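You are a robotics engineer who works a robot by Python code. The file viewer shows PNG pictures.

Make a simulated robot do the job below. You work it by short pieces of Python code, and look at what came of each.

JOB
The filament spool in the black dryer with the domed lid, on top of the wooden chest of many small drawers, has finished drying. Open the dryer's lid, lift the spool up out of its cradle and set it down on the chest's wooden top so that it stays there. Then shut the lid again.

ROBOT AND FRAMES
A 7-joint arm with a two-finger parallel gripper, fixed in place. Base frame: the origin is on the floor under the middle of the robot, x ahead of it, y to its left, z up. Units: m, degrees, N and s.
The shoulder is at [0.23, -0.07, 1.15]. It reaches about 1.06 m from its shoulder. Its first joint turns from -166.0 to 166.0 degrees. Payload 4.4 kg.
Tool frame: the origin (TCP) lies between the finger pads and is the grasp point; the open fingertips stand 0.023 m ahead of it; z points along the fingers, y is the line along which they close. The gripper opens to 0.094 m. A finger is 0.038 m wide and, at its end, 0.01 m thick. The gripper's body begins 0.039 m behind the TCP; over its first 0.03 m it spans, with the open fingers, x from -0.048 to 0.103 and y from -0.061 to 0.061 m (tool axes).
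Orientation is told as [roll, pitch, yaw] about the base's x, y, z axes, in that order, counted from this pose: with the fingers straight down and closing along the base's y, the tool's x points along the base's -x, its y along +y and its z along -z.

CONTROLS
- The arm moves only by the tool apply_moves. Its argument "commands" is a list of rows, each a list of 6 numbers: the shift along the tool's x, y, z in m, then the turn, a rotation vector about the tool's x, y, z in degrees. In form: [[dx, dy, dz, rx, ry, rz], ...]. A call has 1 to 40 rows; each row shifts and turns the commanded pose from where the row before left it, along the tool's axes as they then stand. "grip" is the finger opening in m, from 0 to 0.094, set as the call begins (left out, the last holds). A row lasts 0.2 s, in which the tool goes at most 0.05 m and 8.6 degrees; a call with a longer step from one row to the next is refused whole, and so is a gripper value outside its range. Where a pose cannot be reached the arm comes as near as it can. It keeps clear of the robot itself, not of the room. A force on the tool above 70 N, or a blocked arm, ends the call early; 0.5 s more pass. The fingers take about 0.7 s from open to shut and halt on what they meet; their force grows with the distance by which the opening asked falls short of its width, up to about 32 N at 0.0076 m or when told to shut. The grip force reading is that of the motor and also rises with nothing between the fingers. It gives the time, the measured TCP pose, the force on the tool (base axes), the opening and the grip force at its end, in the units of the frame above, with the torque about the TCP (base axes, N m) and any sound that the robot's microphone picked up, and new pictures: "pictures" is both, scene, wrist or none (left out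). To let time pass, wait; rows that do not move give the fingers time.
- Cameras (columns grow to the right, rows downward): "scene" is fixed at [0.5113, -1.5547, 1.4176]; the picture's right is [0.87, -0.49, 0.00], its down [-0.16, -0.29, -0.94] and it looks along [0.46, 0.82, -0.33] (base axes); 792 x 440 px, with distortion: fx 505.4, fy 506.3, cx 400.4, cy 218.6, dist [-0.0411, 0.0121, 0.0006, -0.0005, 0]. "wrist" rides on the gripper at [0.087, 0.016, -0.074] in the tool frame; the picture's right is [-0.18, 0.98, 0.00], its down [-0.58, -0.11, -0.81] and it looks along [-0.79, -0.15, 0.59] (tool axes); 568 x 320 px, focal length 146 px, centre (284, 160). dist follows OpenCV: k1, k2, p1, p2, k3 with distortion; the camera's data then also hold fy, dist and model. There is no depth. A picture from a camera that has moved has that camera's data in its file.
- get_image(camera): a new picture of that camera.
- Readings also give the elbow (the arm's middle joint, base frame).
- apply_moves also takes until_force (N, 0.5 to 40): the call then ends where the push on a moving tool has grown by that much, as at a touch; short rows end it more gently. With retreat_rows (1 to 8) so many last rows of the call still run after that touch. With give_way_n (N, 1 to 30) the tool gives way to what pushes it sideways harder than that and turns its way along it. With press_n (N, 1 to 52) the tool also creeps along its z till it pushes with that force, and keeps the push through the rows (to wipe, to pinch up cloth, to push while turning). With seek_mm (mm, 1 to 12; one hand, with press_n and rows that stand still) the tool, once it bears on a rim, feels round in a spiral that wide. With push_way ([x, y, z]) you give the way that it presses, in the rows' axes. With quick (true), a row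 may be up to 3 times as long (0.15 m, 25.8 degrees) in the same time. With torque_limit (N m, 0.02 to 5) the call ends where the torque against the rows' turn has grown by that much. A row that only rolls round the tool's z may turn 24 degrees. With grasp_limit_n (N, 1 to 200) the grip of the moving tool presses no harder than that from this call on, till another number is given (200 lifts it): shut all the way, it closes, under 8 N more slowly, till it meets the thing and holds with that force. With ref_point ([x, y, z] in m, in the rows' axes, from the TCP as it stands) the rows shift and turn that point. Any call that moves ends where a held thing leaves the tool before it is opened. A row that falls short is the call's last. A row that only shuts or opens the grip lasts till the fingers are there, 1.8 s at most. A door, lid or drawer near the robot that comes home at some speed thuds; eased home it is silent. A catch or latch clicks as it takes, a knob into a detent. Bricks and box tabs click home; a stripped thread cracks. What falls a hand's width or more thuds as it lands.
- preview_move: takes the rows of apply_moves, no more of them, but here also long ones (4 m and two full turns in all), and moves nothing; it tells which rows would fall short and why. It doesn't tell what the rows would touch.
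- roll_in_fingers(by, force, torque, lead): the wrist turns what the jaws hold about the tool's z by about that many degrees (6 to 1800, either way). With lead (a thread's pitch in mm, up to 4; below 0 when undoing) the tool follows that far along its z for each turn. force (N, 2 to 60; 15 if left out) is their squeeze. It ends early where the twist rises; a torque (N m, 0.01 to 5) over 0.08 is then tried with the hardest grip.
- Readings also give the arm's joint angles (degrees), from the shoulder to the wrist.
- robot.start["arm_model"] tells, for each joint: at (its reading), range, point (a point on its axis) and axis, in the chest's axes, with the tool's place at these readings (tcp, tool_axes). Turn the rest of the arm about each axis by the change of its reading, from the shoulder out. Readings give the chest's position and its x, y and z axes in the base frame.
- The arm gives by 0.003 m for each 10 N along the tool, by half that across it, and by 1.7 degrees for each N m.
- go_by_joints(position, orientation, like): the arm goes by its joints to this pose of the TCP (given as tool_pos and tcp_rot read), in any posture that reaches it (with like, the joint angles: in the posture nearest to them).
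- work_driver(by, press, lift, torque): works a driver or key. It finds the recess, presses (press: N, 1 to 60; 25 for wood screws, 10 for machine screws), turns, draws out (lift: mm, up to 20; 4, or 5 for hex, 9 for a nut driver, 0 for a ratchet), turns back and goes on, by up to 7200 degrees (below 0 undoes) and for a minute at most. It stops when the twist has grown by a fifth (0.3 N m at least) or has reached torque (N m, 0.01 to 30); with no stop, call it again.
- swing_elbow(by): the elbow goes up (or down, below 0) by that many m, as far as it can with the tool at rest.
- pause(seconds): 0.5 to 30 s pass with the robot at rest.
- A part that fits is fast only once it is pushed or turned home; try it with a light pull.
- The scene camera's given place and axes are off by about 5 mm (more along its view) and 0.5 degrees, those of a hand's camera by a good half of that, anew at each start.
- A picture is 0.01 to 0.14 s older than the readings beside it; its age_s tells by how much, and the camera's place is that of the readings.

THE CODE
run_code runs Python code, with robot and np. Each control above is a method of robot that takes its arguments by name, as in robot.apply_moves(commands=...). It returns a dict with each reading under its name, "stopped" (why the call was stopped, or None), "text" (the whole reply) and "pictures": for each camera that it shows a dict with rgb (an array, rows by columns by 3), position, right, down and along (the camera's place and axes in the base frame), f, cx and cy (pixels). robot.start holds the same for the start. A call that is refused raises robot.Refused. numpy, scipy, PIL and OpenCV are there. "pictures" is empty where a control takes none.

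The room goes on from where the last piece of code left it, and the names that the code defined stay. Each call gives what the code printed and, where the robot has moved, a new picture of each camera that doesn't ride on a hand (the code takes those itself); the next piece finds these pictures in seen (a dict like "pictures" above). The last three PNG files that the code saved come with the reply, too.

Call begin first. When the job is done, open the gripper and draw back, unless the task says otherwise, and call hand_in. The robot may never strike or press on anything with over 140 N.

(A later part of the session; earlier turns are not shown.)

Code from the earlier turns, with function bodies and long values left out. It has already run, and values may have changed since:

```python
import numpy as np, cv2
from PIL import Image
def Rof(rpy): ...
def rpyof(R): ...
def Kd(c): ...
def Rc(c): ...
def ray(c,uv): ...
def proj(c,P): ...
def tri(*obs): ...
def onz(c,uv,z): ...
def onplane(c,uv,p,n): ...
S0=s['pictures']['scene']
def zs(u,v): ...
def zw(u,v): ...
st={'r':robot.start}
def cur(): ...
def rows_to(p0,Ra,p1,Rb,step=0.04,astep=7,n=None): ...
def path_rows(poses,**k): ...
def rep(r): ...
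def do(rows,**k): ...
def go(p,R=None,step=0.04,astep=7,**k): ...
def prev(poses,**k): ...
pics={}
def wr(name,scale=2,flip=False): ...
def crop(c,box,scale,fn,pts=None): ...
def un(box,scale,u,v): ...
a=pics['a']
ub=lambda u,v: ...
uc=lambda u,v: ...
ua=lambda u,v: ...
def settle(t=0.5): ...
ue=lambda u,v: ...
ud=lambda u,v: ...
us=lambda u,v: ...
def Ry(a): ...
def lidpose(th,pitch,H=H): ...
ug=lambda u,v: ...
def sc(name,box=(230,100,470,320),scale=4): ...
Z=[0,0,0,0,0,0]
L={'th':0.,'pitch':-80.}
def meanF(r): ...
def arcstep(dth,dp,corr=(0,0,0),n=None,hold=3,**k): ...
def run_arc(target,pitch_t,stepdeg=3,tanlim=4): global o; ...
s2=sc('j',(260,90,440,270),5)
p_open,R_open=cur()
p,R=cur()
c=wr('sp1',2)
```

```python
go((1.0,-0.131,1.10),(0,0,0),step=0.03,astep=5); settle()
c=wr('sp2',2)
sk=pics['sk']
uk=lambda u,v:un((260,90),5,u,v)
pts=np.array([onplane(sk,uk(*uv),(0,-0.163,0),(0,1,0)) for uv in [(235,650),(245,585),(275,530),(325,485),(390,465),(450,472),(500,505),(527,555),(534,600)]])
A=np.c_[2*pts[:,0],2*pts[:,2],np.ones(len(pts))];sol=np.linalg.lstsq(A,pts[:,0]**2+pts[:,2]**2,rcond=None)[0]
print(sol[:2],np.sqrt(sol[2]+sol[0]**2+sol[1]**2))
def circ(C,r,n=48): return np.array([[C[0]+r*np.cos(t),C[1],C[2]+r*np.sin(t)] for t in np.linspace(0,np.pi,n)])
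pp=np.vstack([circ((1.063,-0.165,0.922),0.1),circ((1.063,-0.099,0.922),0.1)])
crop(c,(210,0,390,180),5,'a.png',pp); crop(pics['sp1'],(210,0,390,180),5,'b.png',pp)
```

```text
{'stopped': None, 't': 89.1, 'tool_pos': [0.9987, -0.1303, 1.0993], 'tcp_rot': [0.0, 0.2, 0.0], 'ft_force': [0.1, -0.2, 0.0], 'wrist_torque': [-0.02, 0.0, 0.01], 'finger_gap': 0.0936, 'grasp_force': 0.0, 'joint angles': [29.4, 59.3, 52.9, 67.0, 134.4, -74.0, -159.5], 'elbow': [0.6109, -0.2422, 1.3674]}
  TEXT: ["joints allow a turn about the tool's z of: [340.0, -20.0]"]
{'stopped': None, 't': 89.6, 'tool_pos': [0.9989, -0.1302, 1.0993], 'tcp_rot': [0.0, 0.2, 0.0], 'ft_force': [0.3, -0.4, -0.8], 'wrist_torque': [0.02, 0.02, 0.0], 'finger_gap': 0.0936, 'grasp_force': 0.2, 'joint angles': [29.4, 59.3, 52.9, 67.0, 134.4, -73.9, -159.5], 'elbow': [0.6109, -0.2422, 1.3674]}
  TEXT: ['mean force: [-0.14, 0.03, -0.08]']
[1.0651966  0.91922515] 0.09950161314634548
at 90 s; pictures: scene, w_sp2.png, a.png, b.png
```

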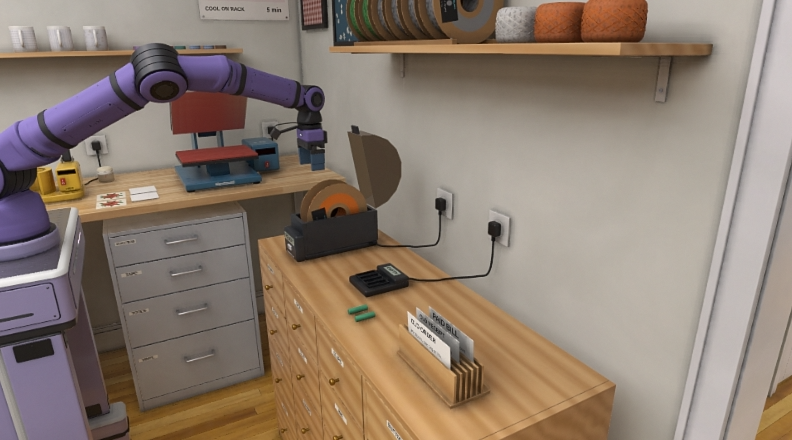

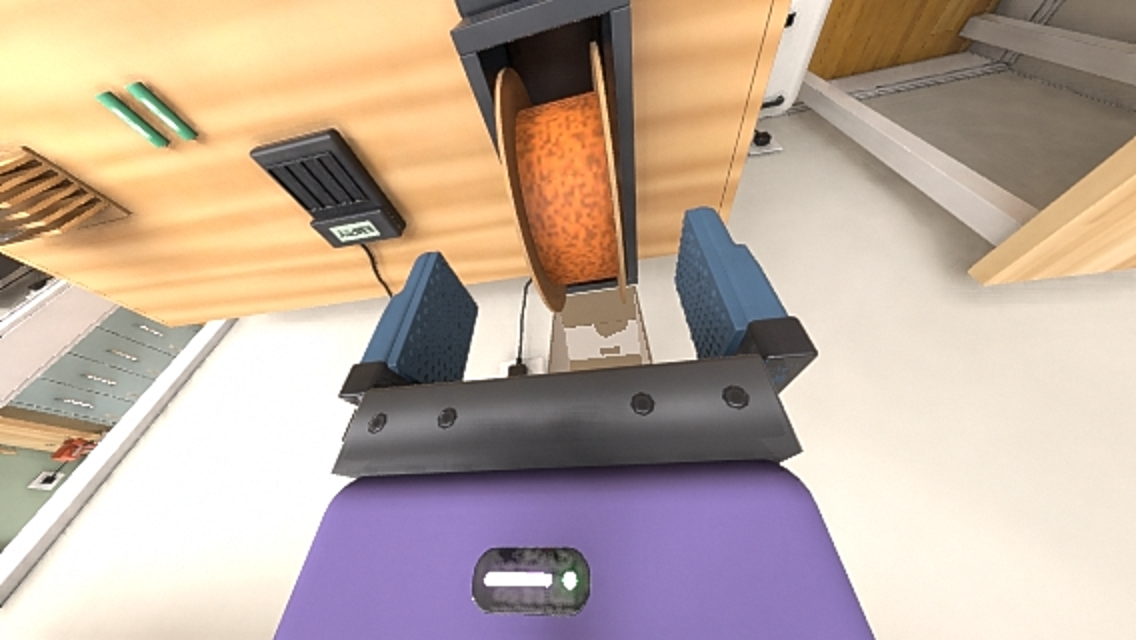

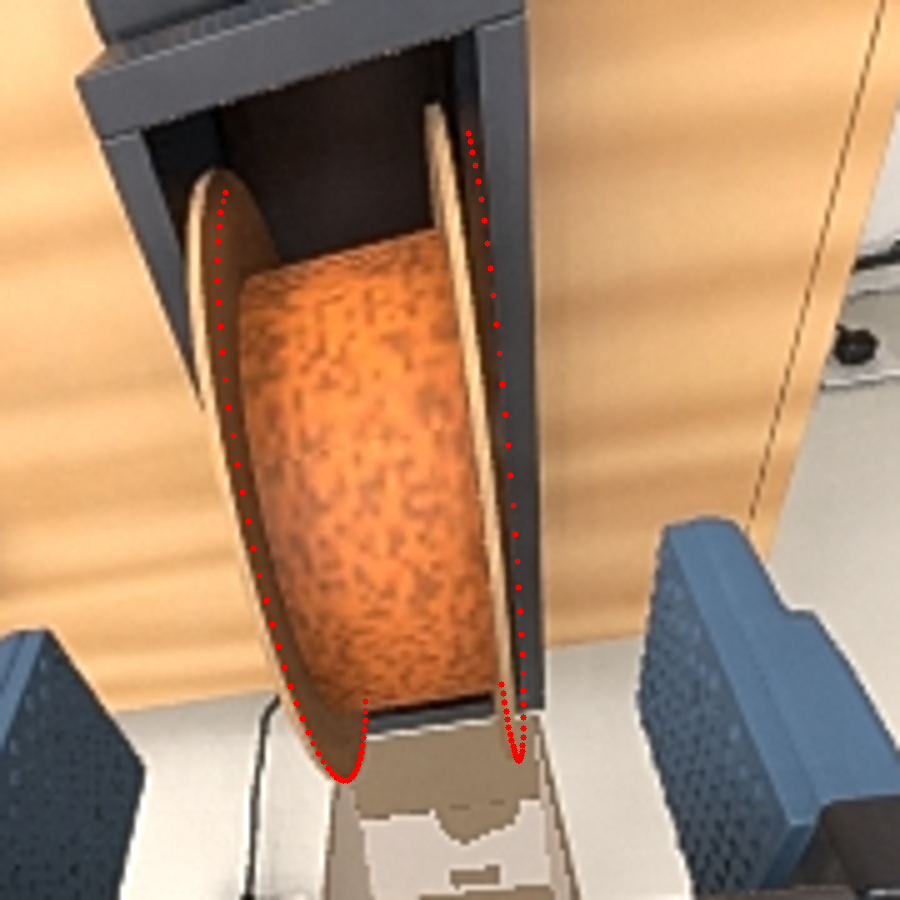

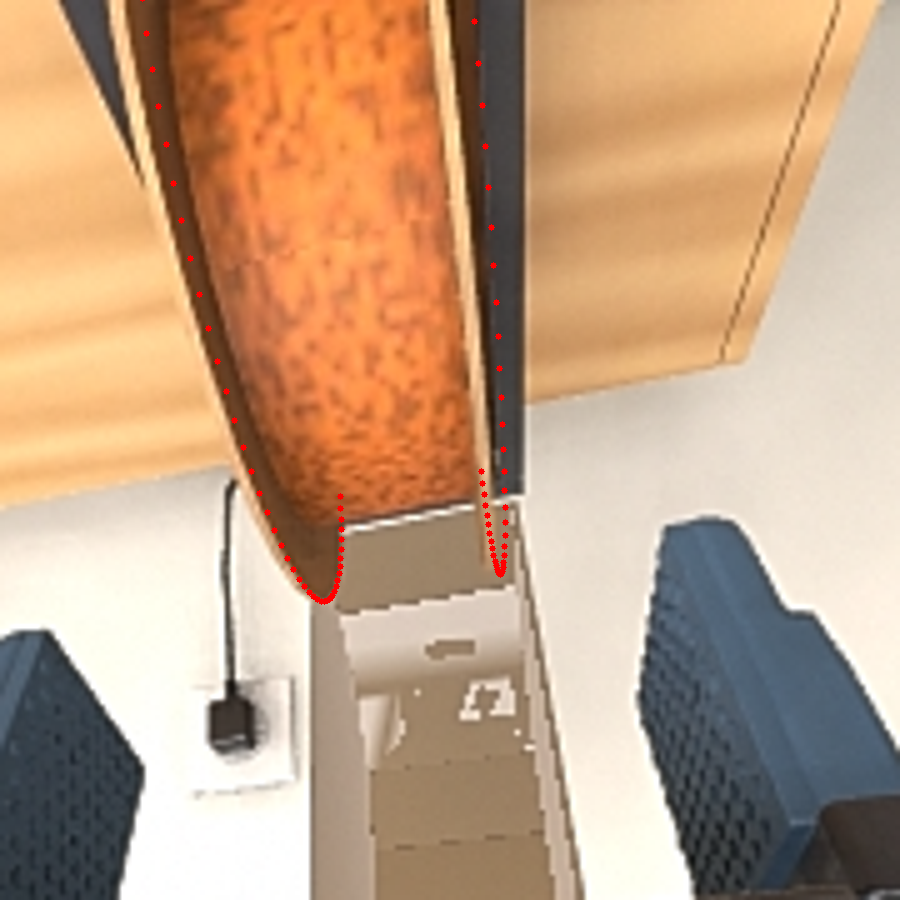

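```python
from scipy.optimize import least_squares
u5=lambda u,v:un((210,0),5,u,v)
c2=pics['sp2'];c1=pics['sp1']
obs=[(c2,-1,[(215,168),(192,200),(188,260),(198,360),(220,480),(252,600),(290,715),(325,770)]),
     (c2,1,[(438,102),(455,170),(472,290),(490,450),(506,600),(518,720)]),
     (c1,-1,[(110,0),(135,140),(185,320),(235,460),(280,555),(320,600)]),
     (c1,1,[(447,0),(462,160),(480,350),(494,510)])]
def rim(x,side,n=720):
    t=np.linspace(0,2*np.pi,n);a=np.radians(x[3])
    ex=np.array([np.cos(a),np.sin(a),0]);ey=np.array([-np.sin(a),np.cos(a),0])
    return x[:3]+side*x[4]/2*ey+0.1*(np.outer(np.cos(t),ex)+np.outer(np.sin(t),[0,0,1]))
def res(x):
    out=[]
    for c,sd,uvs in obs:
        q=proj(c,rim(x,sd,3000))
        for uv in uvs: out.append(np.min(np.linalg.norm(q-np.array(u5(*uv)),axis=1)))
    return np.array(out+[(x[2]-0.922)*300])
fit=least_squares(res,[1.06,-0.135,0.922,2,0.065],x_scale=[.01,.01,.01,1,.01],diff_step=1e-4);print(fit.x,np.abs(fit.fun).max())
print('rim',onz(c2,u5(78,80),0.925),onz(c2,u5(525,15),0.925),onz(c2,u5(543,708),0.925))
print('inner',onz(c2,u5(140,130),0.925),onz(c2,u5(473,33),0.925))
for uv in [(333,129),(251,152),(405,228),(137,84),(195,138),(101,94)]: print(uv,onz(c2,zw(*uv),0.815))
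print('batt',tri((c2,zw(163,110)),(pics['c'],zw(215,157)),(a,zw(321,265)),(S0,(358,309.5))))
```

```text
[ 1.0576902  -0.13442965  0.92352659  1.86548738  0.06546397] 0.6009447331863408
rim [ 0.9351 -0.1925  0.925 ] [ 0.9441 -0.0845  0.925 ] [ 1.1804 -0.0798  0.925 ]
inner [ 0.9464 -0.1815  0.925 ] [ 0.9448 -0.0966  0.925 ]
(333, 129) [ 0.993  -0.3926  0.815 ]
(251, 152) [ 0.9961 -0.506   0.815 ]
(405, 228) [ 1.1225 -0.395   0.815 ]
(137, 84) [ 0.9234 -0.5505  0.815 ]
(195, 138) [ 0.9724 -0.5523  0.815 ]
(101, 94) [ 0.9229 -0.5972  0.815 ]
batt (array([ 0.9485, -0.5587,  0.8104]), [[1.8, 1.6], [0.2, -0.2], [-0.8, -0.2], [-0.6, 0.0]])
at 90 s; pictures: none, as the robot has not moved
```

```python
go((0.76,-0.13,1.18),(0,0,0))
r=robot.go_by_joints(position=[0.76,-0.13,1.18],orientation=[0,0,0],like=[5,20,0,110,0,50,-5]); st['r']=r; rep(r)
C=np.array([1.060,-0.1330,0.923]); D=0.088
Rg=Rof((0,-10,1.9)); pg=C-D*Rg[:,2]; print(pg)
Rflat=np.array([[0,0,1],[-1,0,0],[0,-1,0.]]);print(np.linalg.det(Rflat))
plan=[(pg+[-0.03,0,0.09],Rg),(pg,Rg),(pg+[-0.002,0,0.037],Rg),(pg+[-0.02,0,0.077],Rg),(pg+[-0.05,0,0.13],Rg),((0.84,-0.30,1.14),(0,0,0)),((0.80,-0.31,1.12),(0,0,90)),((0.80,-0.31,0.98),Rflat),((0.825,-0.31,0.838),Rflat)]
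prev(plan,step=0.08,astep=15)
```

```text
{'stopped': None, 't': 91.5, 'tool_pos': [0.7618, -0.1296, 1.1781], 'tcp_rot': [-0.1, -0.2, 0.1], 'ft_force': [0.0, -0.7, 0.7], 'wrist_torque': [-0.02, -0.05, 0.01], 'finger_gap': 0.0936, 'grasp_force': 0.0, 'joint angles': [59.6, 38.5, 74.4, 110.5, 138.1, -64.3, -148.3], 'elbow': [0.4191, -0.3046, 1.508]}
  TEXT: ["joints allow a turn about the tool's z of: [340.0, -40.0]"]
{'stopped': None, 't': 97.0, 'tool_pos': [0.7598, -0.1283, 1.18], 'tcp_rot': [0.2, 0.0, 0.2], 'ft_force': [-0.1, -0.2, 1.1], 'wrist_torque': [0.02, 0.01, 0.0], 'finger_gap': 0.0936, 'grasp_force': 0.1, 'joint angles': [4.8, 17.7, -2.0, 110.6, 1.1, 51.7, -7.4], 'elbow': [0.4126, -0.0862, 1.5818]}
[ 1.04472736 -0.13350665  1.00966308]
1.0
every row is in reach
at 97 s; pictures: scene
```

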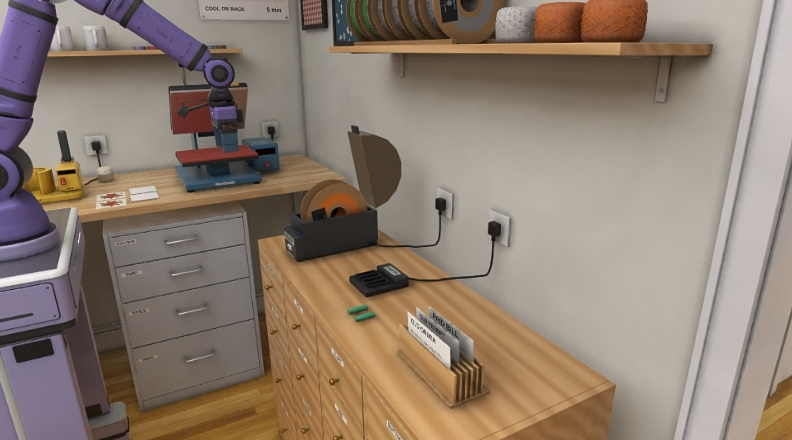

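```python
go((0.84,-0.30,1.05),(0,0,0))
go((0.95,-0.30,0.95),(0,0,0),step=0.03); settle(); wr('pa',2)
go((0.92,-0.30,0.85),(0,0,0),step=0.03); settle(); wr('pb',2)
r=do([[0,0,0.002,0,0,0]]*18,until_force=2); settle()
ztop=cur()[0][2]-0.023; print('ztop',ztop)
do([[0,0,-0.02,0,0,0]]*4)
```

```text
{'stopped': None, 't': 98.6, 'tool_pos': [0.8382, -0.3047, 1.0514], 'tcp_rot': [-0.3, 0.1, -0.3], 'ft_force': [-0.3, 0.5, 0.0], 'wrist_torque': [-0.03, -0.03, -0.01], 'finger_gap': 0.0936, 'grasp_force': 0.0, 'joint angles': [19.2, 38.7, -2.5, 95.4, 1.8, 45.9, -22.2], 'elbow': [0.5346, -0.1808, 1.4861]}
  TEXT: ["joints allow a turn about the tool's z of: [240.0, -200.0]"]
{'stopped': None, 't': 100.3, 'tool_pos': [0.953, -0.2969, 0.9496], 'tcp_rot': [0.3, 0.2, 0.1], 'ft_force': [0.1, -0.3, -1.2], 'wrist_torque': [-0.01, 0.05, -0.01], 'finger_gap': 0.0936, 'grasp_force': 0.1, 'joint angles': [16.4, 57.5, -1.9, 73.2, 2.2, 49.5, -19.0], 'elbow': [0.6257, -0.191, 1.3654]}
  TEXT: ["joints allow a turn about the tool's z of: [220.0, -180.0]"]
{'stopped': None, 't': 100.8, 'tool_pos': [0.953, -0.2968, 0.9499], 'tcp_rot': [0.2, 0.0, 0.1], 'ft_force': [0.0, 0.9, 0.2], 'wrist_torque': [0.02, -0.01, -0.03], 'finger_gap': 0.0936, 'grasp_force': 0.1, 'joint angles': [16.4, 57.4, -1.8, 73.2, 2.2, 49.4, -19.0], 'elbow': [0.6262, -0.1894, 1.3648]}
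  TEXT: ['mean force: [-0.37, 0.13, 0.16]']
{'stopped': None, 't': 102.1, 'tool_pos': [0.9181, -0.3016, 0.8475], 'tcp_rot': [0.2, 0.1, 0.1], 'ft_force': [0.3, -0.5, -0.2], 'wrist_torque': [0.02, -0.02, 0.0], 'finger_gap': 0.0936, 'grasp_force': 0.1, 'joint angles': [17.8, 62.9, -1.4, 78.6, 2.3, 38.5, -20.3], 'elbow': [0.644, -0.2048, 1.3249]}
  TEXT: ["joints allow a turn about the tool's z of: [230.0, -190.0]"]
{'stopped': None, 't': 102.6, 'tool_pos': [0.9183, -0.3016, 0.8478], 'tcp_rot': [0.2, 0.0, 0.1], 'ft_force': [-0.6, -0.1, 0.1], 'wrist_torque': [0.01, 0.01, 0.01], 'finger_gap': 0.0936, 'grasp_force': 0.1, 'joint angles': [17.8, 62.9, -1.4, 78.6, 2.3, 38.6, -20.3], 'elbow': [0.6442, -0.203, 1.3233]}
  TEXT: ['mean force: [0.04, -0.25, -0.07]']
{'stopped': "stopped in row 12: the force on the tool changed by as much as was asked; the commanded pose now lies on the row's line, as far along as the tool got", 't': 105.5, 'tool_pos': [0.9177, -0.3007, 0.8293], 'tcp_rot': [0.1, 0.0, 0.1], 'ft_force': [-1.2, 0.1, 1.3], 'wrist_torque': [-0.04, 0.0, -0.03], 'finger_gap': 0.0936, 'grasp_force': 0.1, 'joint angles': [17.8, 64.7, -1.4, 77.9, 2.2, 37.3, -20.2], 'elbow': [0.6482, -0.2057, 1.3107]}
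  TEXT: ["joints allow a turn about the tool's z of: [230.0, -190.0]", "stopped in row 12: the force on the tool changed by as much as was asked; the commanded pose now lies on the row's line, as far along as the tool got"]
{'stopped': None, 't': 106.0, 'tool_pos': [0.9183, -0.3025, 0.8284], 'tcp_rot': [0.1, 0.0, 0.0], 'ft_force': [-1.4, -0.1, 1.0], 'wrist_torque': [-0.06, -0.02, 0.0], 'finger_gap': 0.0937, 'grasp_force': 0.1, 'joint angles': [17.7, 64.8, -1.4, 77.7, 2.2, 37.5, -20.1], 'elbow': [0.6469, -0.2033, 1.3084]}
  TEXT: ['mean force: [-0.44, -0.09, 1.26]']
ztop 0.8054
{'stopped': None, 't': 107.2, 'tool_pos': [0.9196, -0.3022, 0.9075], 'tcp_rot': [0.2, 0.0, 0.1], 'ft_force': [0.1, -0.2, 0.6], 'wrist_torque': [-0.03, -0.01, -0.01], 'finger_gap': 0.0936, 'grasp_force': 0.0, 'joint angles': [17.7, 57.7, -1.4, 79.9, 2.0, 42.4, -20.1], 'elbow': [0.624, -0.1964, 1.3619]}
  TEXT: ["joints allow a turn about the tool's z of: [230.0, -190.0]"]
at 107 s; pictures: scene, w_pa.png, w_pb.png
```

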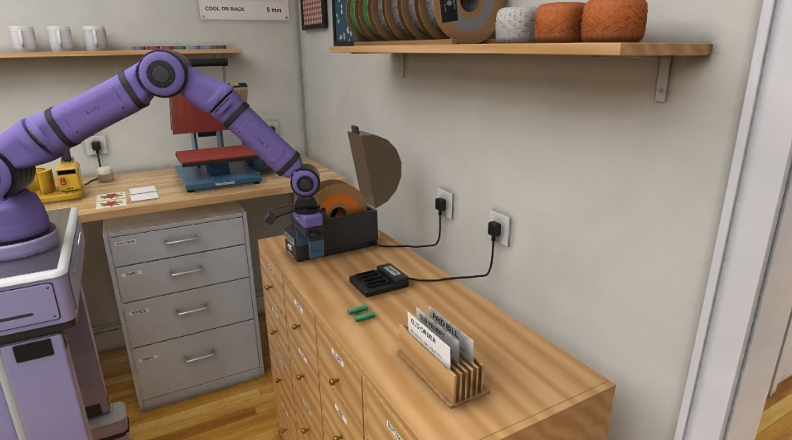

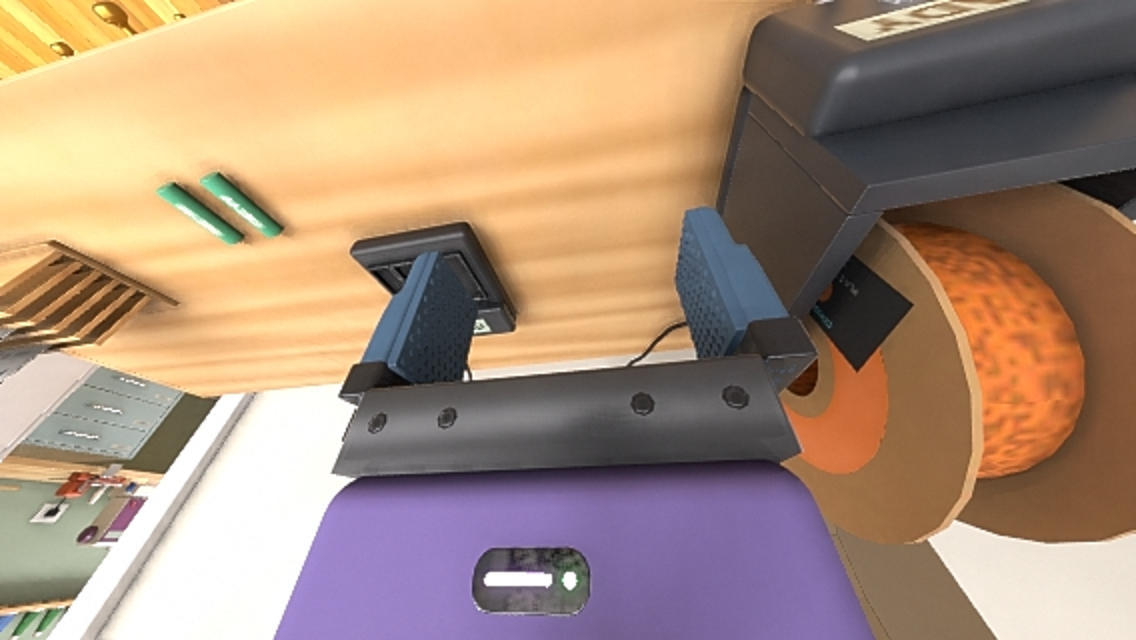

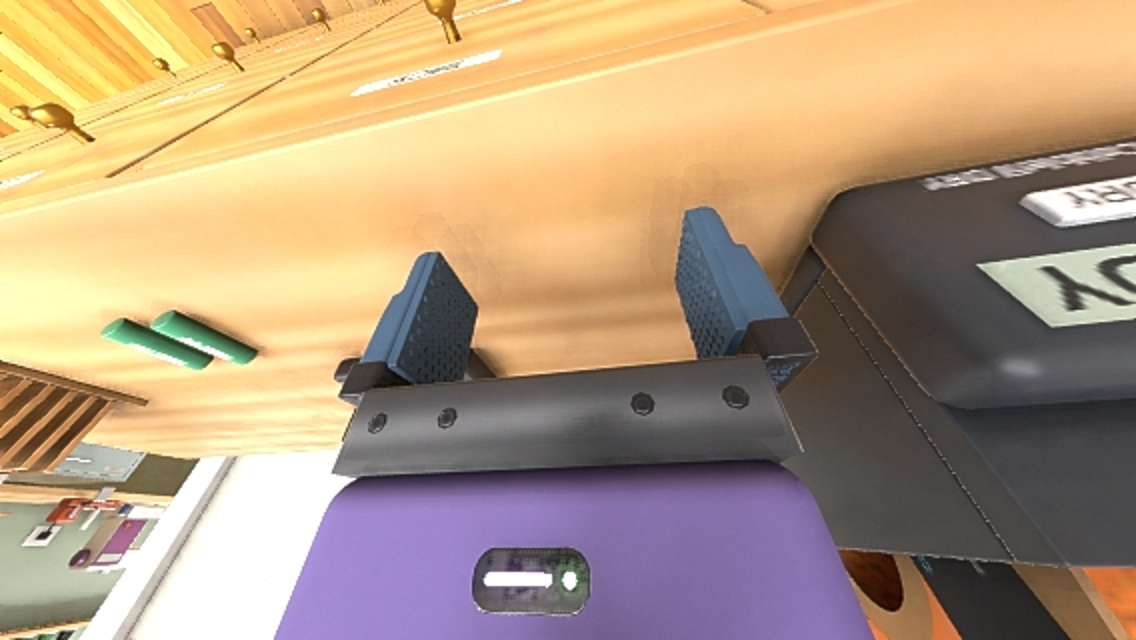

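```python
pa=pics['pa'];pb=pics['pb'];zt=0.8055
for uv in [(0,216),(300,142),(500,90),(840,3)]: print('edge pb',onz(pb,zw(*uv),zt))
for uv in [(0,84),(130,38),(240,2)]: print('edge pa',onz(pa,zw(*uv),zt))
print('knob',tri((pb,zw(440,3)),(a,zw(418,134))), tri((pb,zw(52,115)),(a,zw(255,171)),(pa,zw(108,12))))
print('dryer rim',tri((pa,zw(867,186)),(c2,u5(78,80))))
for uv in [(744,88),(718,205),(755,28)]: print('dryer foot',onz(pa,zw(*uv),zt+0.003))
for uv in [(812,243),(835,195)]: print('dryer foot b',onz(pb,zw(*uv),zt+0.003))
print('charger',tri((pa,zw(469,223)),(c2,zw(333,129)),(pics['c'],zw(370,171))))
print('charger',onz(pa,zw(469,223),zt+0.003),onz(pa,zw(516,317),zt+0.003))
# top-down map
def ortho(c,z,fn,cc=None):
    xs=np.linspace(1.15,0.80,700);ys=np.linspace(-0.1,-0.6,1000)
    X,Y=np.meshgrid(xs,ys,indexing='ij');q=proj(c,np.c_[X.ravel(),Y.ravel(),np.full(X.size,z)]).reshape(700,1000,2).astype(np.float32)
    im=cv2.remap(c['rgb'],q[...,0],q[...,1],cv2.INTER_CUBIC)
    if cc is not None: cv2.circle(im,(int((-0.1-cc[1])*2000),int((1.15-cc[0])*2000)),200,(0,0,255),1)
    Image.fromarray(im).save(fn)
ortho(pa,zt,'a.png',(0.948,-0.299))
```

```text
edge pb [ 0.8601 -0.5517  0.8055]
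edge pb [ 0.8586 -0.3913  0.8055]
edge pb [ 0.8573 -0.3137  0.8055]
edge pb [ 0.8558 -0.2161  0.8055]
edge pa [ 0.8594 -0.6225  0.8055]
edge pa [ 0.8582 -0.5192  0.8055]
edge pa [ 0.8582 -0.4466  0.8055]
knob (array([ 0.8421, -0.3561,  0.6978]), [[0.3, 0.2], [-0.1, -0.0]]) (array([ 0.8413, -0.6322,  0.7   ]), [[-0.9, -0.0], [0.0, -0.1], [0.8, 0.5]])
dryer rim (array([ 0.9345, -0.1913,  0.9282]), [[-0.4, 0.4], [0.0, -0.3]])
dryer foot [ 0.9408 -0.1878  0.8085]
dryer foot [ 1.0186 -0.1858  0.8085]
dryer foot [ 0.9147 -0.1897  0.8085]
dryer foot b [ 0.9407 -0.1873  0.8085]
dryer foot b [ 0.9152 -0.1898  0.8085]
charger (array([ 0.9921, -0.3849,  0.8208]), [[-0.2, 1.1], [1.4, -0.1], [-1.2, -0.6]])
charger [ 0.9979 -0.3901  0.8085] [ 1.1321 -0.3939  0.8085]
at 107 s; pictures: a.png
```

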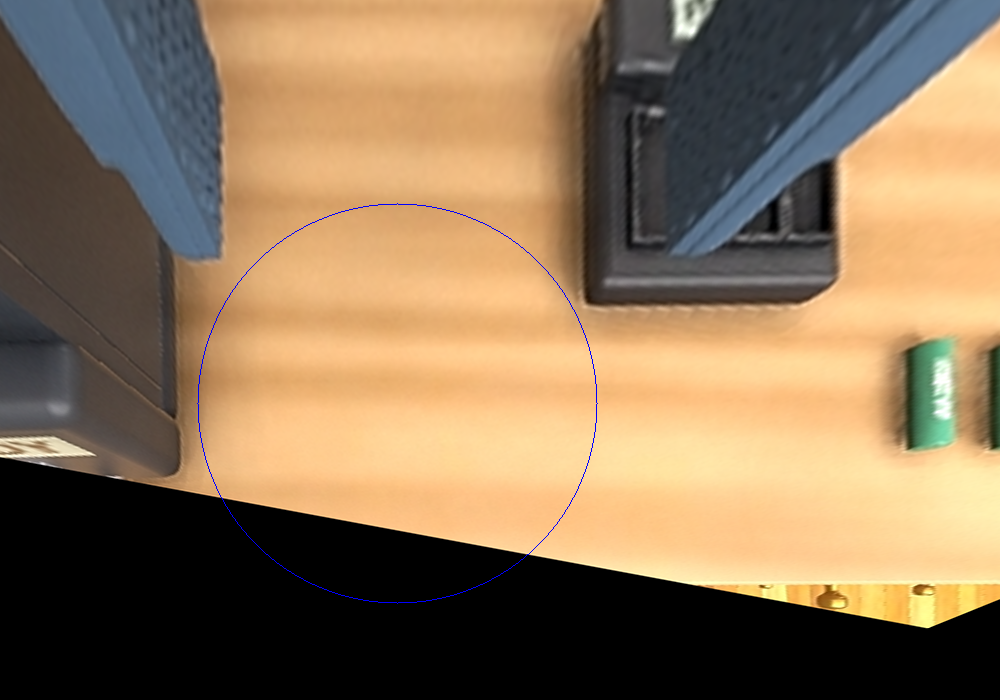

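```python
do(path_rows([((0.90,-0.29,1.10),None),(pg+[-0.03,0,0.09],Rg)],step=0.03)); settle()
go(pg+[-0.007,0,0.04],Rg,step=0.015); settle()
c=wr('gs',2); crop(c,(190,0,410,200),5,'a.png'); sc('k',(260,90,440,270),5);
```

```text
{'stopped': None, 't': 110.5, 'tool_pos': [1.0119, -0.1309, 1.0998], 'tcp_rot': [-0.3, -9.9, 1.8], 'ft_force': [0.8, -0.3, 0.6], 'wrist_torque': [0.01, -0.03, 0.0], 'finger_gap': 0.0936, 'grasp_force': 0.1, 'joint angles': [4.2, 46.9, -0.6, 71.8, 1.6, 51.3, -7.4], 'elbow': [0.5993, -0.0961, 1.4382]}
  TEXT: ["joints allow a turn about the tool's z of: [210.0, -190.0]"]
{'stopped': None, 't': 111.0, 'tool_pos': [1.0125, -0.1284, 1.1003], 'tcp_rot': [-0.2, -10.0, 1.8], 'ft_force': [-0.1, -1.0, 0.4], 'wrist_torque': [-0.01, -0.02, -0.03], 'finger_gap': 0.0936, 'grasp_force': 0.1, 'joint angles': [4.2, 46.9, -0.5, 71.8, 1.7, 51.2, -7.4], 'elbow': [0.5993, -0.0961, 1.4382]}
  TEXT: ['mean force: [0.43, 0.01, -0.1]']
{'stopped': None, 't': 112.1, 'tool_pos': [1.0387, -0.1345, 1.0491], 'tcp_rot': [-0.2, -10.1, 1.9], 'ft_force': [-0.5, 0.1, 0.1], 'wrist_torque': [0.01, 0.03, -0.02], 'finger_gap': 0.0936, 'grasp_force': 0.2, 'joint angles': [4.4, 53.4, -0.4, 66.3, 1.7, 50.2, -7.6], 'elbow': [0.6305, -0.1024, 1.3961]}
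  TEXT: ["joints allow a turn about the tool's z of: [210.0, -190.0]"]
{'stopped': None, 't': 112.6, 'tool_pos': [1.0386, -0.1344, 1.0494], 'tcp_rot': [-0.1, -10.1, 1.9], 'ft_force': [-0.3, 0.3, 0.0], 'wrist_torque': [0.01, 0.0, -0.01], 'finger_gap': 0.0936, 'grasp_force': 0.0, 'joint angles': [4.4, 53.3, -0.4, 66.4, 1.7, 50.2, -7.6], 'elbow': [0.6305, -0.1024, 1.3961]}
  TEXT: ['mean force: [0.29, 0.32, 0.32]']
at 113 s; pictures: scene, w_gs.png, a.png, s_k.png
```

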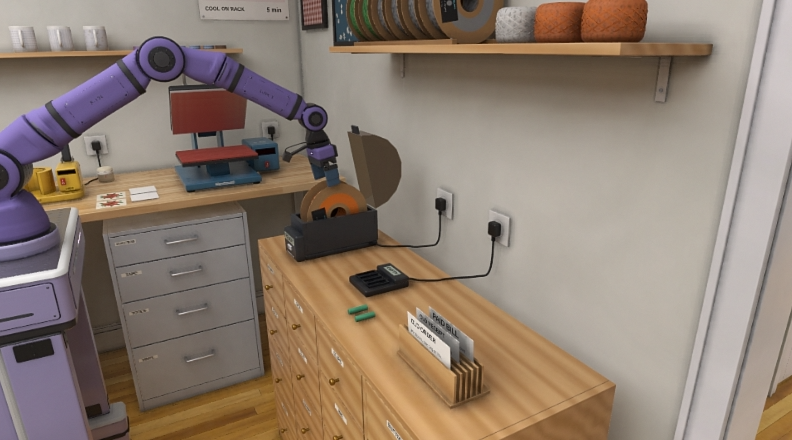

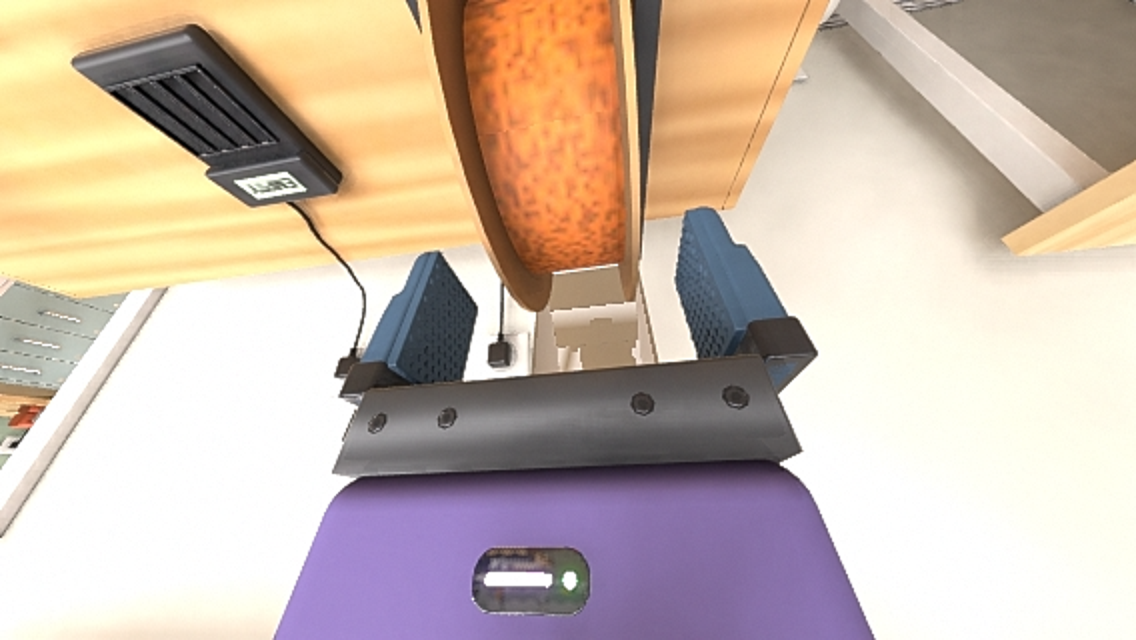

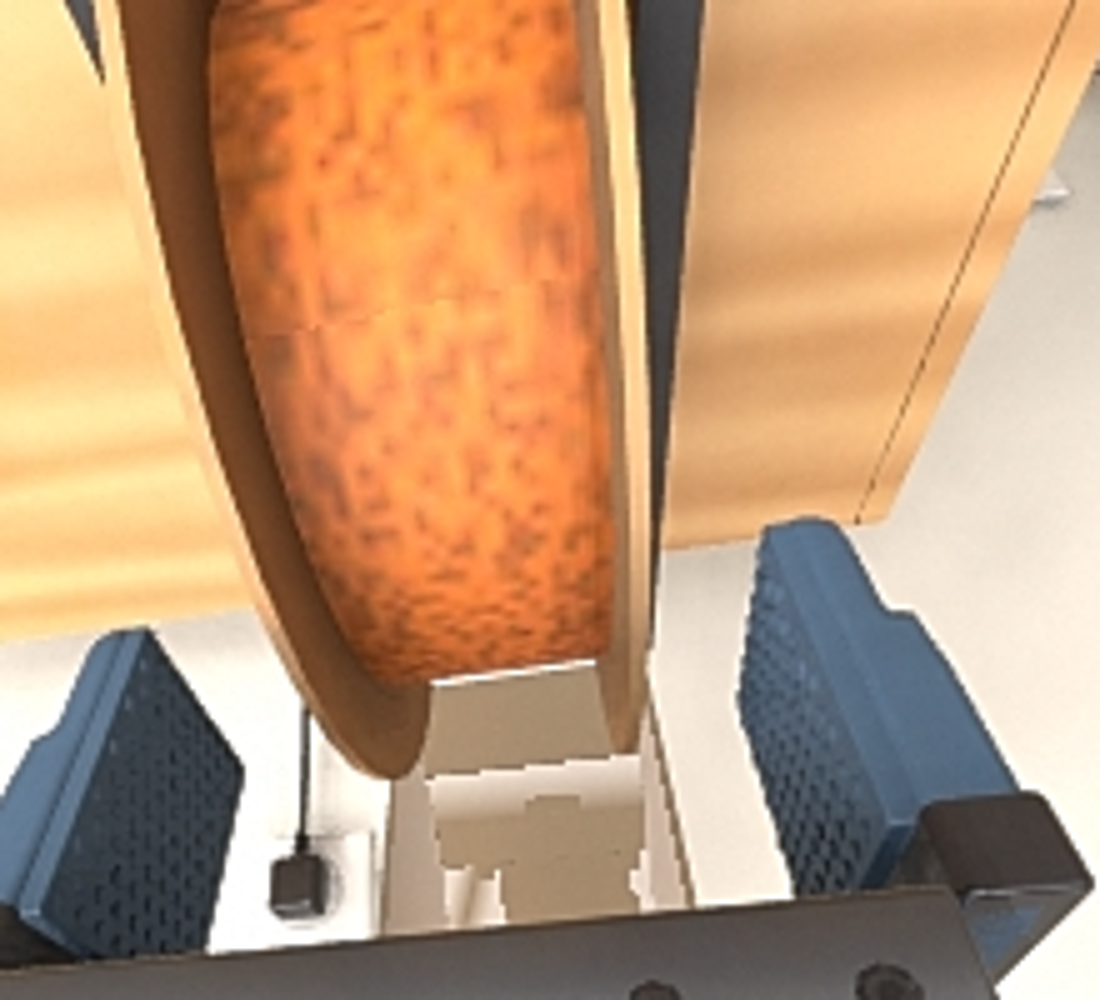

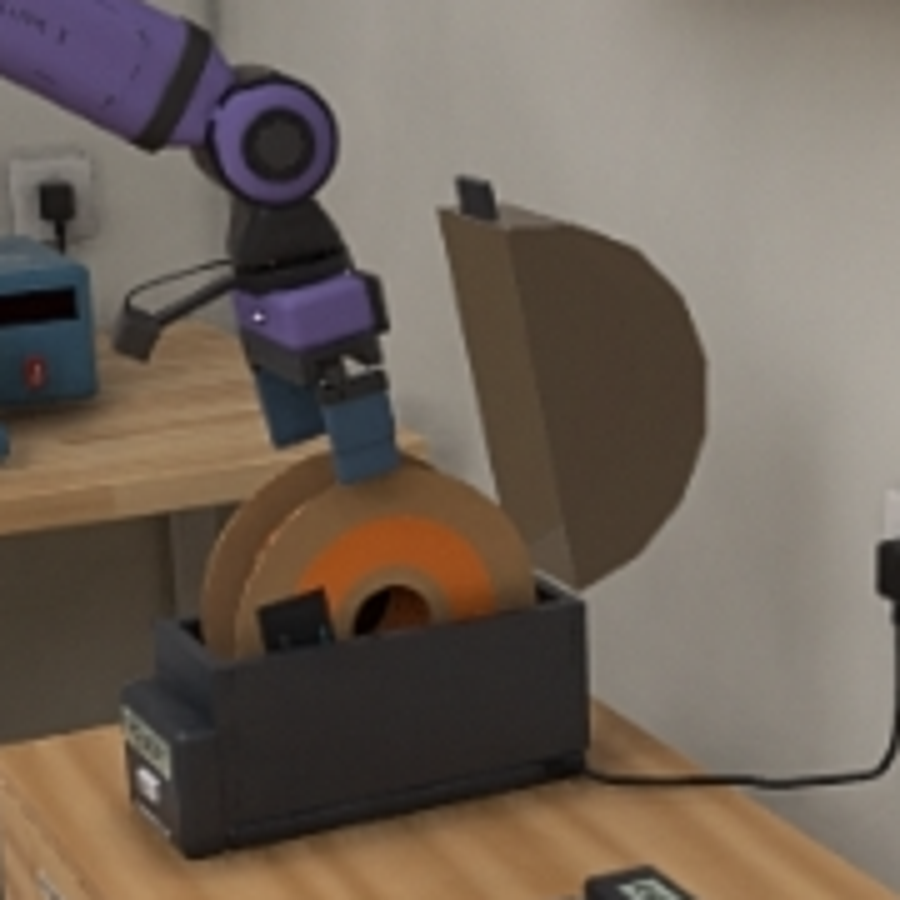

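```python
D=0.085; pg=C-D*Rg[:,2]+np.array([0,0.0005,0])
go(pg,Rg,step=0.005,until_force=4); settle()
do([Z]*6,grip=0.0,grasp_limit_n=10); settle(1)
c=wr('gs',2); sc('k',(260,90,440,270),5);
```

```text
{'stopped': None, 't': 114.8, 'tool_pos': [1.0453, -0.134, 1.0079], 'tcp_rot': [-0.1, -10.1, 1.9], 'ft_force': [0.4, 0.6, 0.4], 'wrist_torque': [0.01, 0.02, -0.03], 'finger_gap': 0.0936, 'grasp_force': 0.1, 'joint angles': [4.5, 56.9, -0.4, 65.4, 1.7, 47.6, -7.7], 'elbow': [0.6423, -0.1002, 1.3712]}
  TEXT: ["joints allow a turn about the tool's z of: [210.0, -190.0]"]
{'stopped': None, 't': 115.3, 'tool_pos': [1.0452, -0.1341, 1.0081], 'tcp_rot': [-0.1, -10.1, 1.9], 'ft_force': [0.3, -0.2, 0.9], 'wrist_torque': [-0.02, 0.0, -0.02], 'finger_gap': 0.0936, 'grasp_force': 0.0, 'joint angles': [4.5, 56.9, -0.4, 65.4, 1.7, 47.6, -7.7], 'elbow': [0.6423, -0.1002, 1.3712]}
  TEXT: ['mean force: [0.31, 0.18, 0.04]']
{'stopped': None, 't': 118.7, 'tool_pos': [1.0453, -0.1341, 1.0081], 'tcp_rot': [0.1, -10.0, 2.1], 'ft_force': [1.6, 1.7, 1.9], 'wrist_torque': [0.04, -0.07, 0.0], 'finger_gap': 0.0649, 'grasp_force': 10.0, 'joint angles': [4.8, 56.9, -0.1, 65.3, 1.9, 47.8, -8.0], 'elbow': [0.6402, -0.1053, 1.3691]}
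  TEXT: ['mean force: [0.21, 0.98, 0.26]', "joints allow a turn about the tool's z of: [210.0, -190.0]"]
{'stopped': None, 't': 119.7, 'tool_pos': [1.0453, -0.1341, 1.0081], 'tcp_rot': [0.1, -10.0, 2.1], 'ft_force': [1.7, 1.2, 0.9], 'wrist_torque': [0.05, -0.05, 0.02], 'finger_gap': 0.0649, 'grasp_force': 9.9, 'joint angles': [4.7, 56.9, -0.1, 65.3, 1.8, 47.8, -8.0], 'elbow': [0.6402, -0.1053, 1.3691]}
  TEXT: ['mean force: [0.81, 2.06, 1.45]']
at 120 s; pictures: scene, w_gs.png, s_k.png
```

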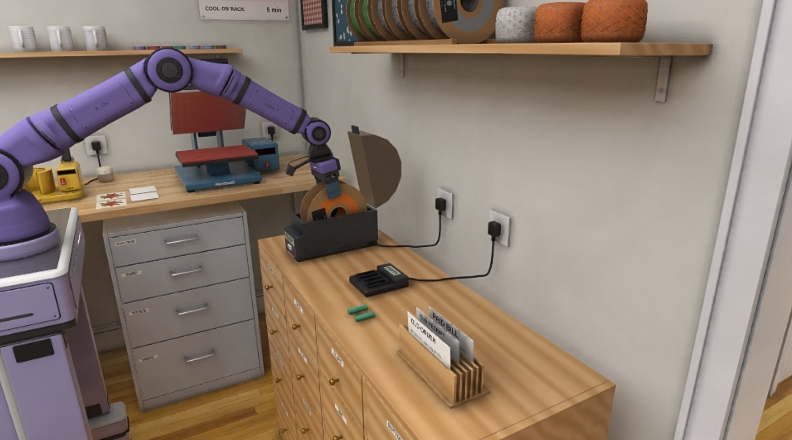

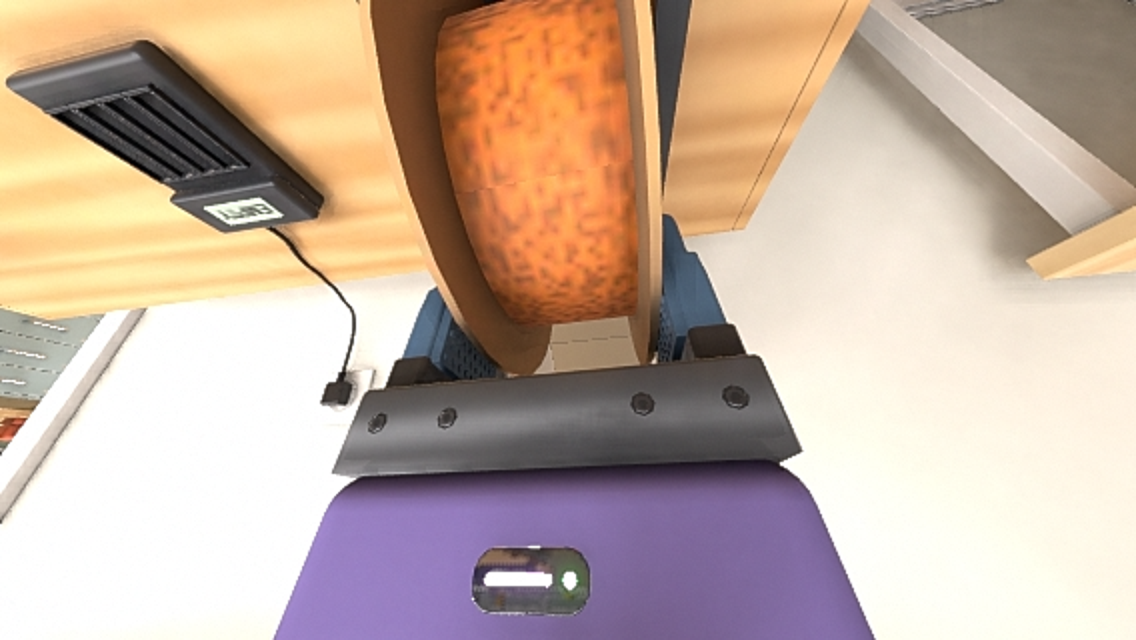

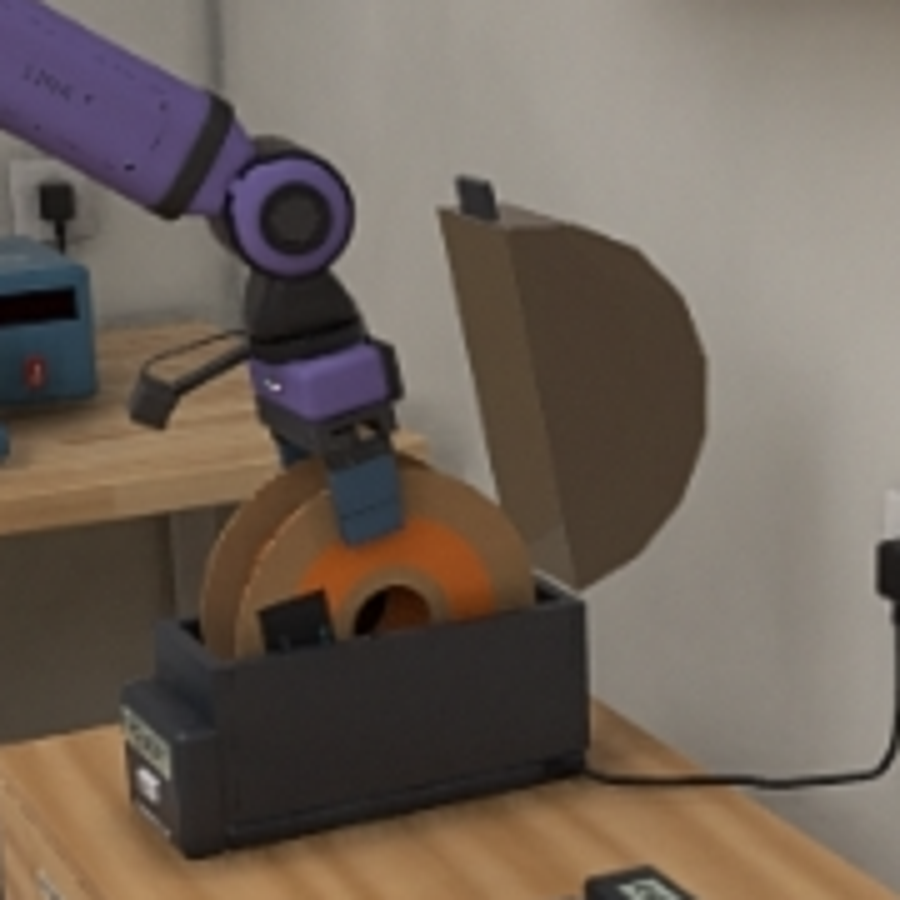

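```python
do([Z]*4,grip=0.0,grasp_limit_n=200)
p,R=cur(); pg0,Rg0=p,R
go(p+[0,0.0008,0.02],None,step=0.004); settle(1.5)
c=wr('gs2',2); sc('k',(260,90,440,270),5);
```

```text
{'stopped': None, 't': 120.6, 'tool_pos': [1.0451, -0.1344, 1.0082], 'tcp_rot': [0.2, -9.9, 2.2], 'ft_force': [1.2, 1.8, 0.6], 'wrist_torque': [0.04, -0.07, 0.01], 'finger_gap': 0.0648, 'grasp_force': 32.0, 'joint angles': [4.8, 56.9, 0.0, 65.4, 1.9, 47.8, -8.2], 'elbow': [0.6423, -0.1022, 1.3699]}
  TEXT: ['mean force: [1.05, 2.14, 1.4]', "joints allow a turn about the tool's z of: [210.0, -190.0]"]
{'stopped': None, 't': 122.1, 'tool_pos': [1.0458, -0.1346, 1.0286], 'tcp_rot': [0.1, -9.7, 2.0], 'ft_force': [-0.4, 0.2, -9.4], 'wrist_torque': [0.0, 0.15, -0.01], 'finger_gap': 0.0648, 'grasp_force': 31.5, 'joint angles': [4.7, 55.6, -0.1, 65.0, 1.8, 49.7, -7.9], 'elbow': [0.6375, -0.1007, 1.3801]}
  TEXT: ["joints allow a turn about the tool's z of: [210.0, -190.0]"]
{'stopped': None, 't': 123.6, 'tool_pos': [1.0458, -0.1346, 1.0283], 'tcp_rot': [0.1, -9.7, 2.0], 'ft_force': [1.3, -0.3, -8.9], 'wrist_torque': [-0.03, 0.15, -0.02], 'finger_gap': 0.0648, 'grasp_force': 31.9, 'joint angles': [4.7, 55.6, -0.1, 65.0, 1.8, 49.7, -7.9], 'elbow': [0.639, -0.1006, 1.3781]}
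  TEXT: ['mean force: [-0.05, 0.13, -9.32]']
at 124 s; pictures: scene, w_gs2.png, s_k.png
```

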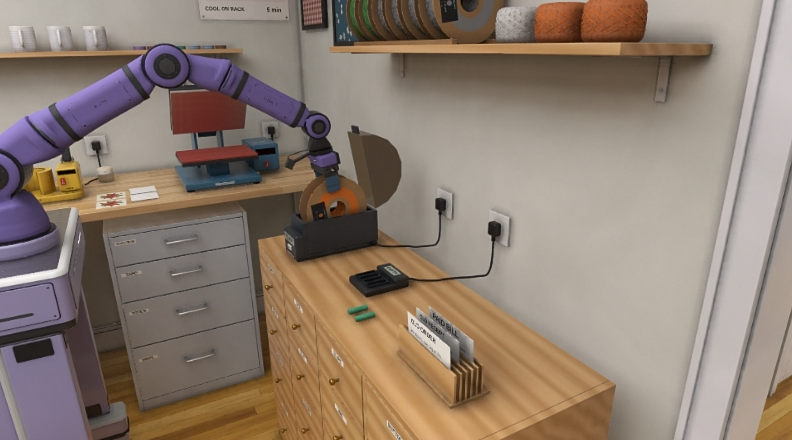

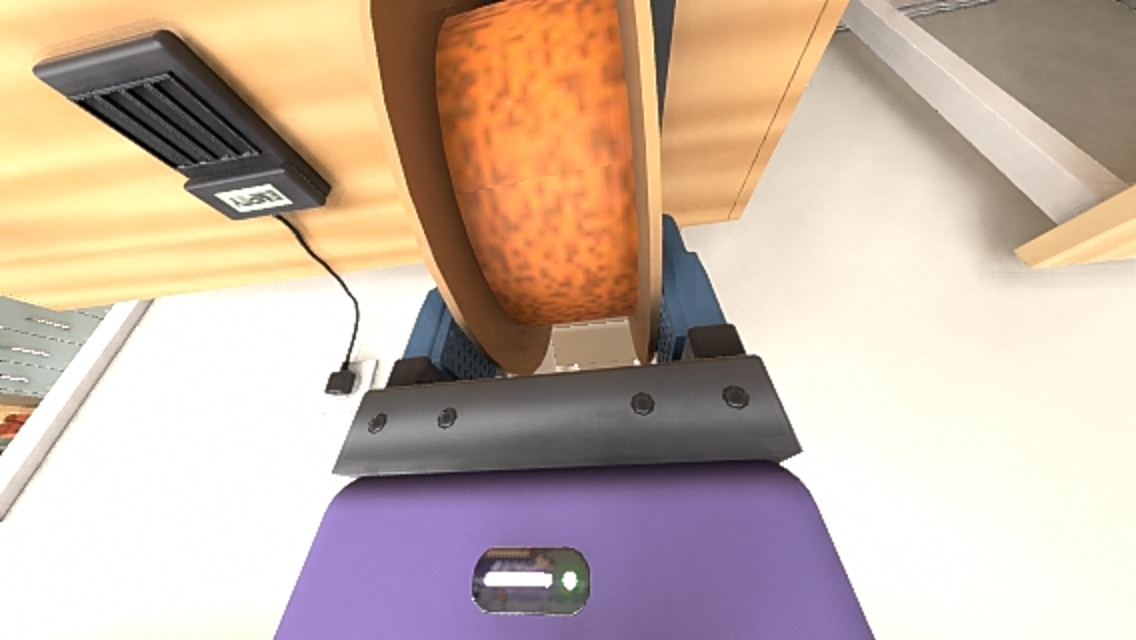

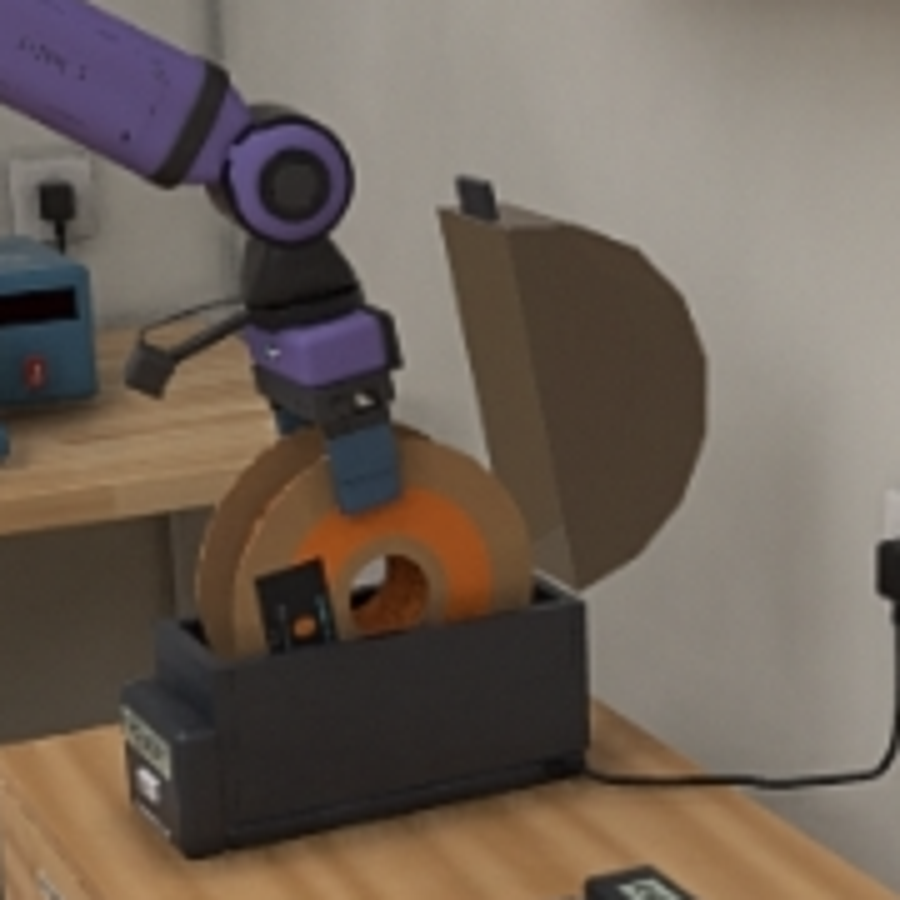

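```python
r=do(path_rows([(pg0+[-0.002,0,0.04],None),(pg0+[-0.02,-0.0005,0.08],None),(pg0+[-0.05,-0.0015,0.135],None)],step=0.005),until_force=5); settle(1)
c=wr('gs3',2); sc('k',(260,70,440,270),5);
```

```text
{'stopped': None, 't': 129.7, 'tool_pos': [0.9926, -0.1352, 1.144], 'tcp_rot': [-0.1, -9.9, 2.3], 'ft_force': [0.4, 0.1, -9.0], 'wrist_torque': [0.03, 0.17, -0.02], 'finger_gap': 0.0648, 'grasp_force': 31.6, 'joint angles': [5.1, 42.2, -0.2, 74.4, 1.6, 53.5, -8.2], 'elbow': [0.5726, -0.1036, 1.4668]}
  TEXT: ["joints allow a turn about the tool's z of: [210.0, -190.0]"]
{'stopped': None, 't': 130.7, 'tool_pos': [0.9938, -0.1354, 1.1432], 'tcp_rot': [-0.1, -9.8, 2.2], 'ft_force': [0.8, 0.1, -10.2], 'wrist_torque': [-0.01, 0.13, 0.0], 'finger_gap': 0.0648, 'grasp_force': 31.8, 'joint angles': [5.1, 42.3, -0.2, 74.3, 1.6, 53.5, -8.2], 'elbow': [0.5726, -0.1036, 1.4668]}
  TEXT: ['mean force: [0.12, 0.32, -9.56]']
at 131 s; pictures: scene, w_gs3.png, s_k.png
```

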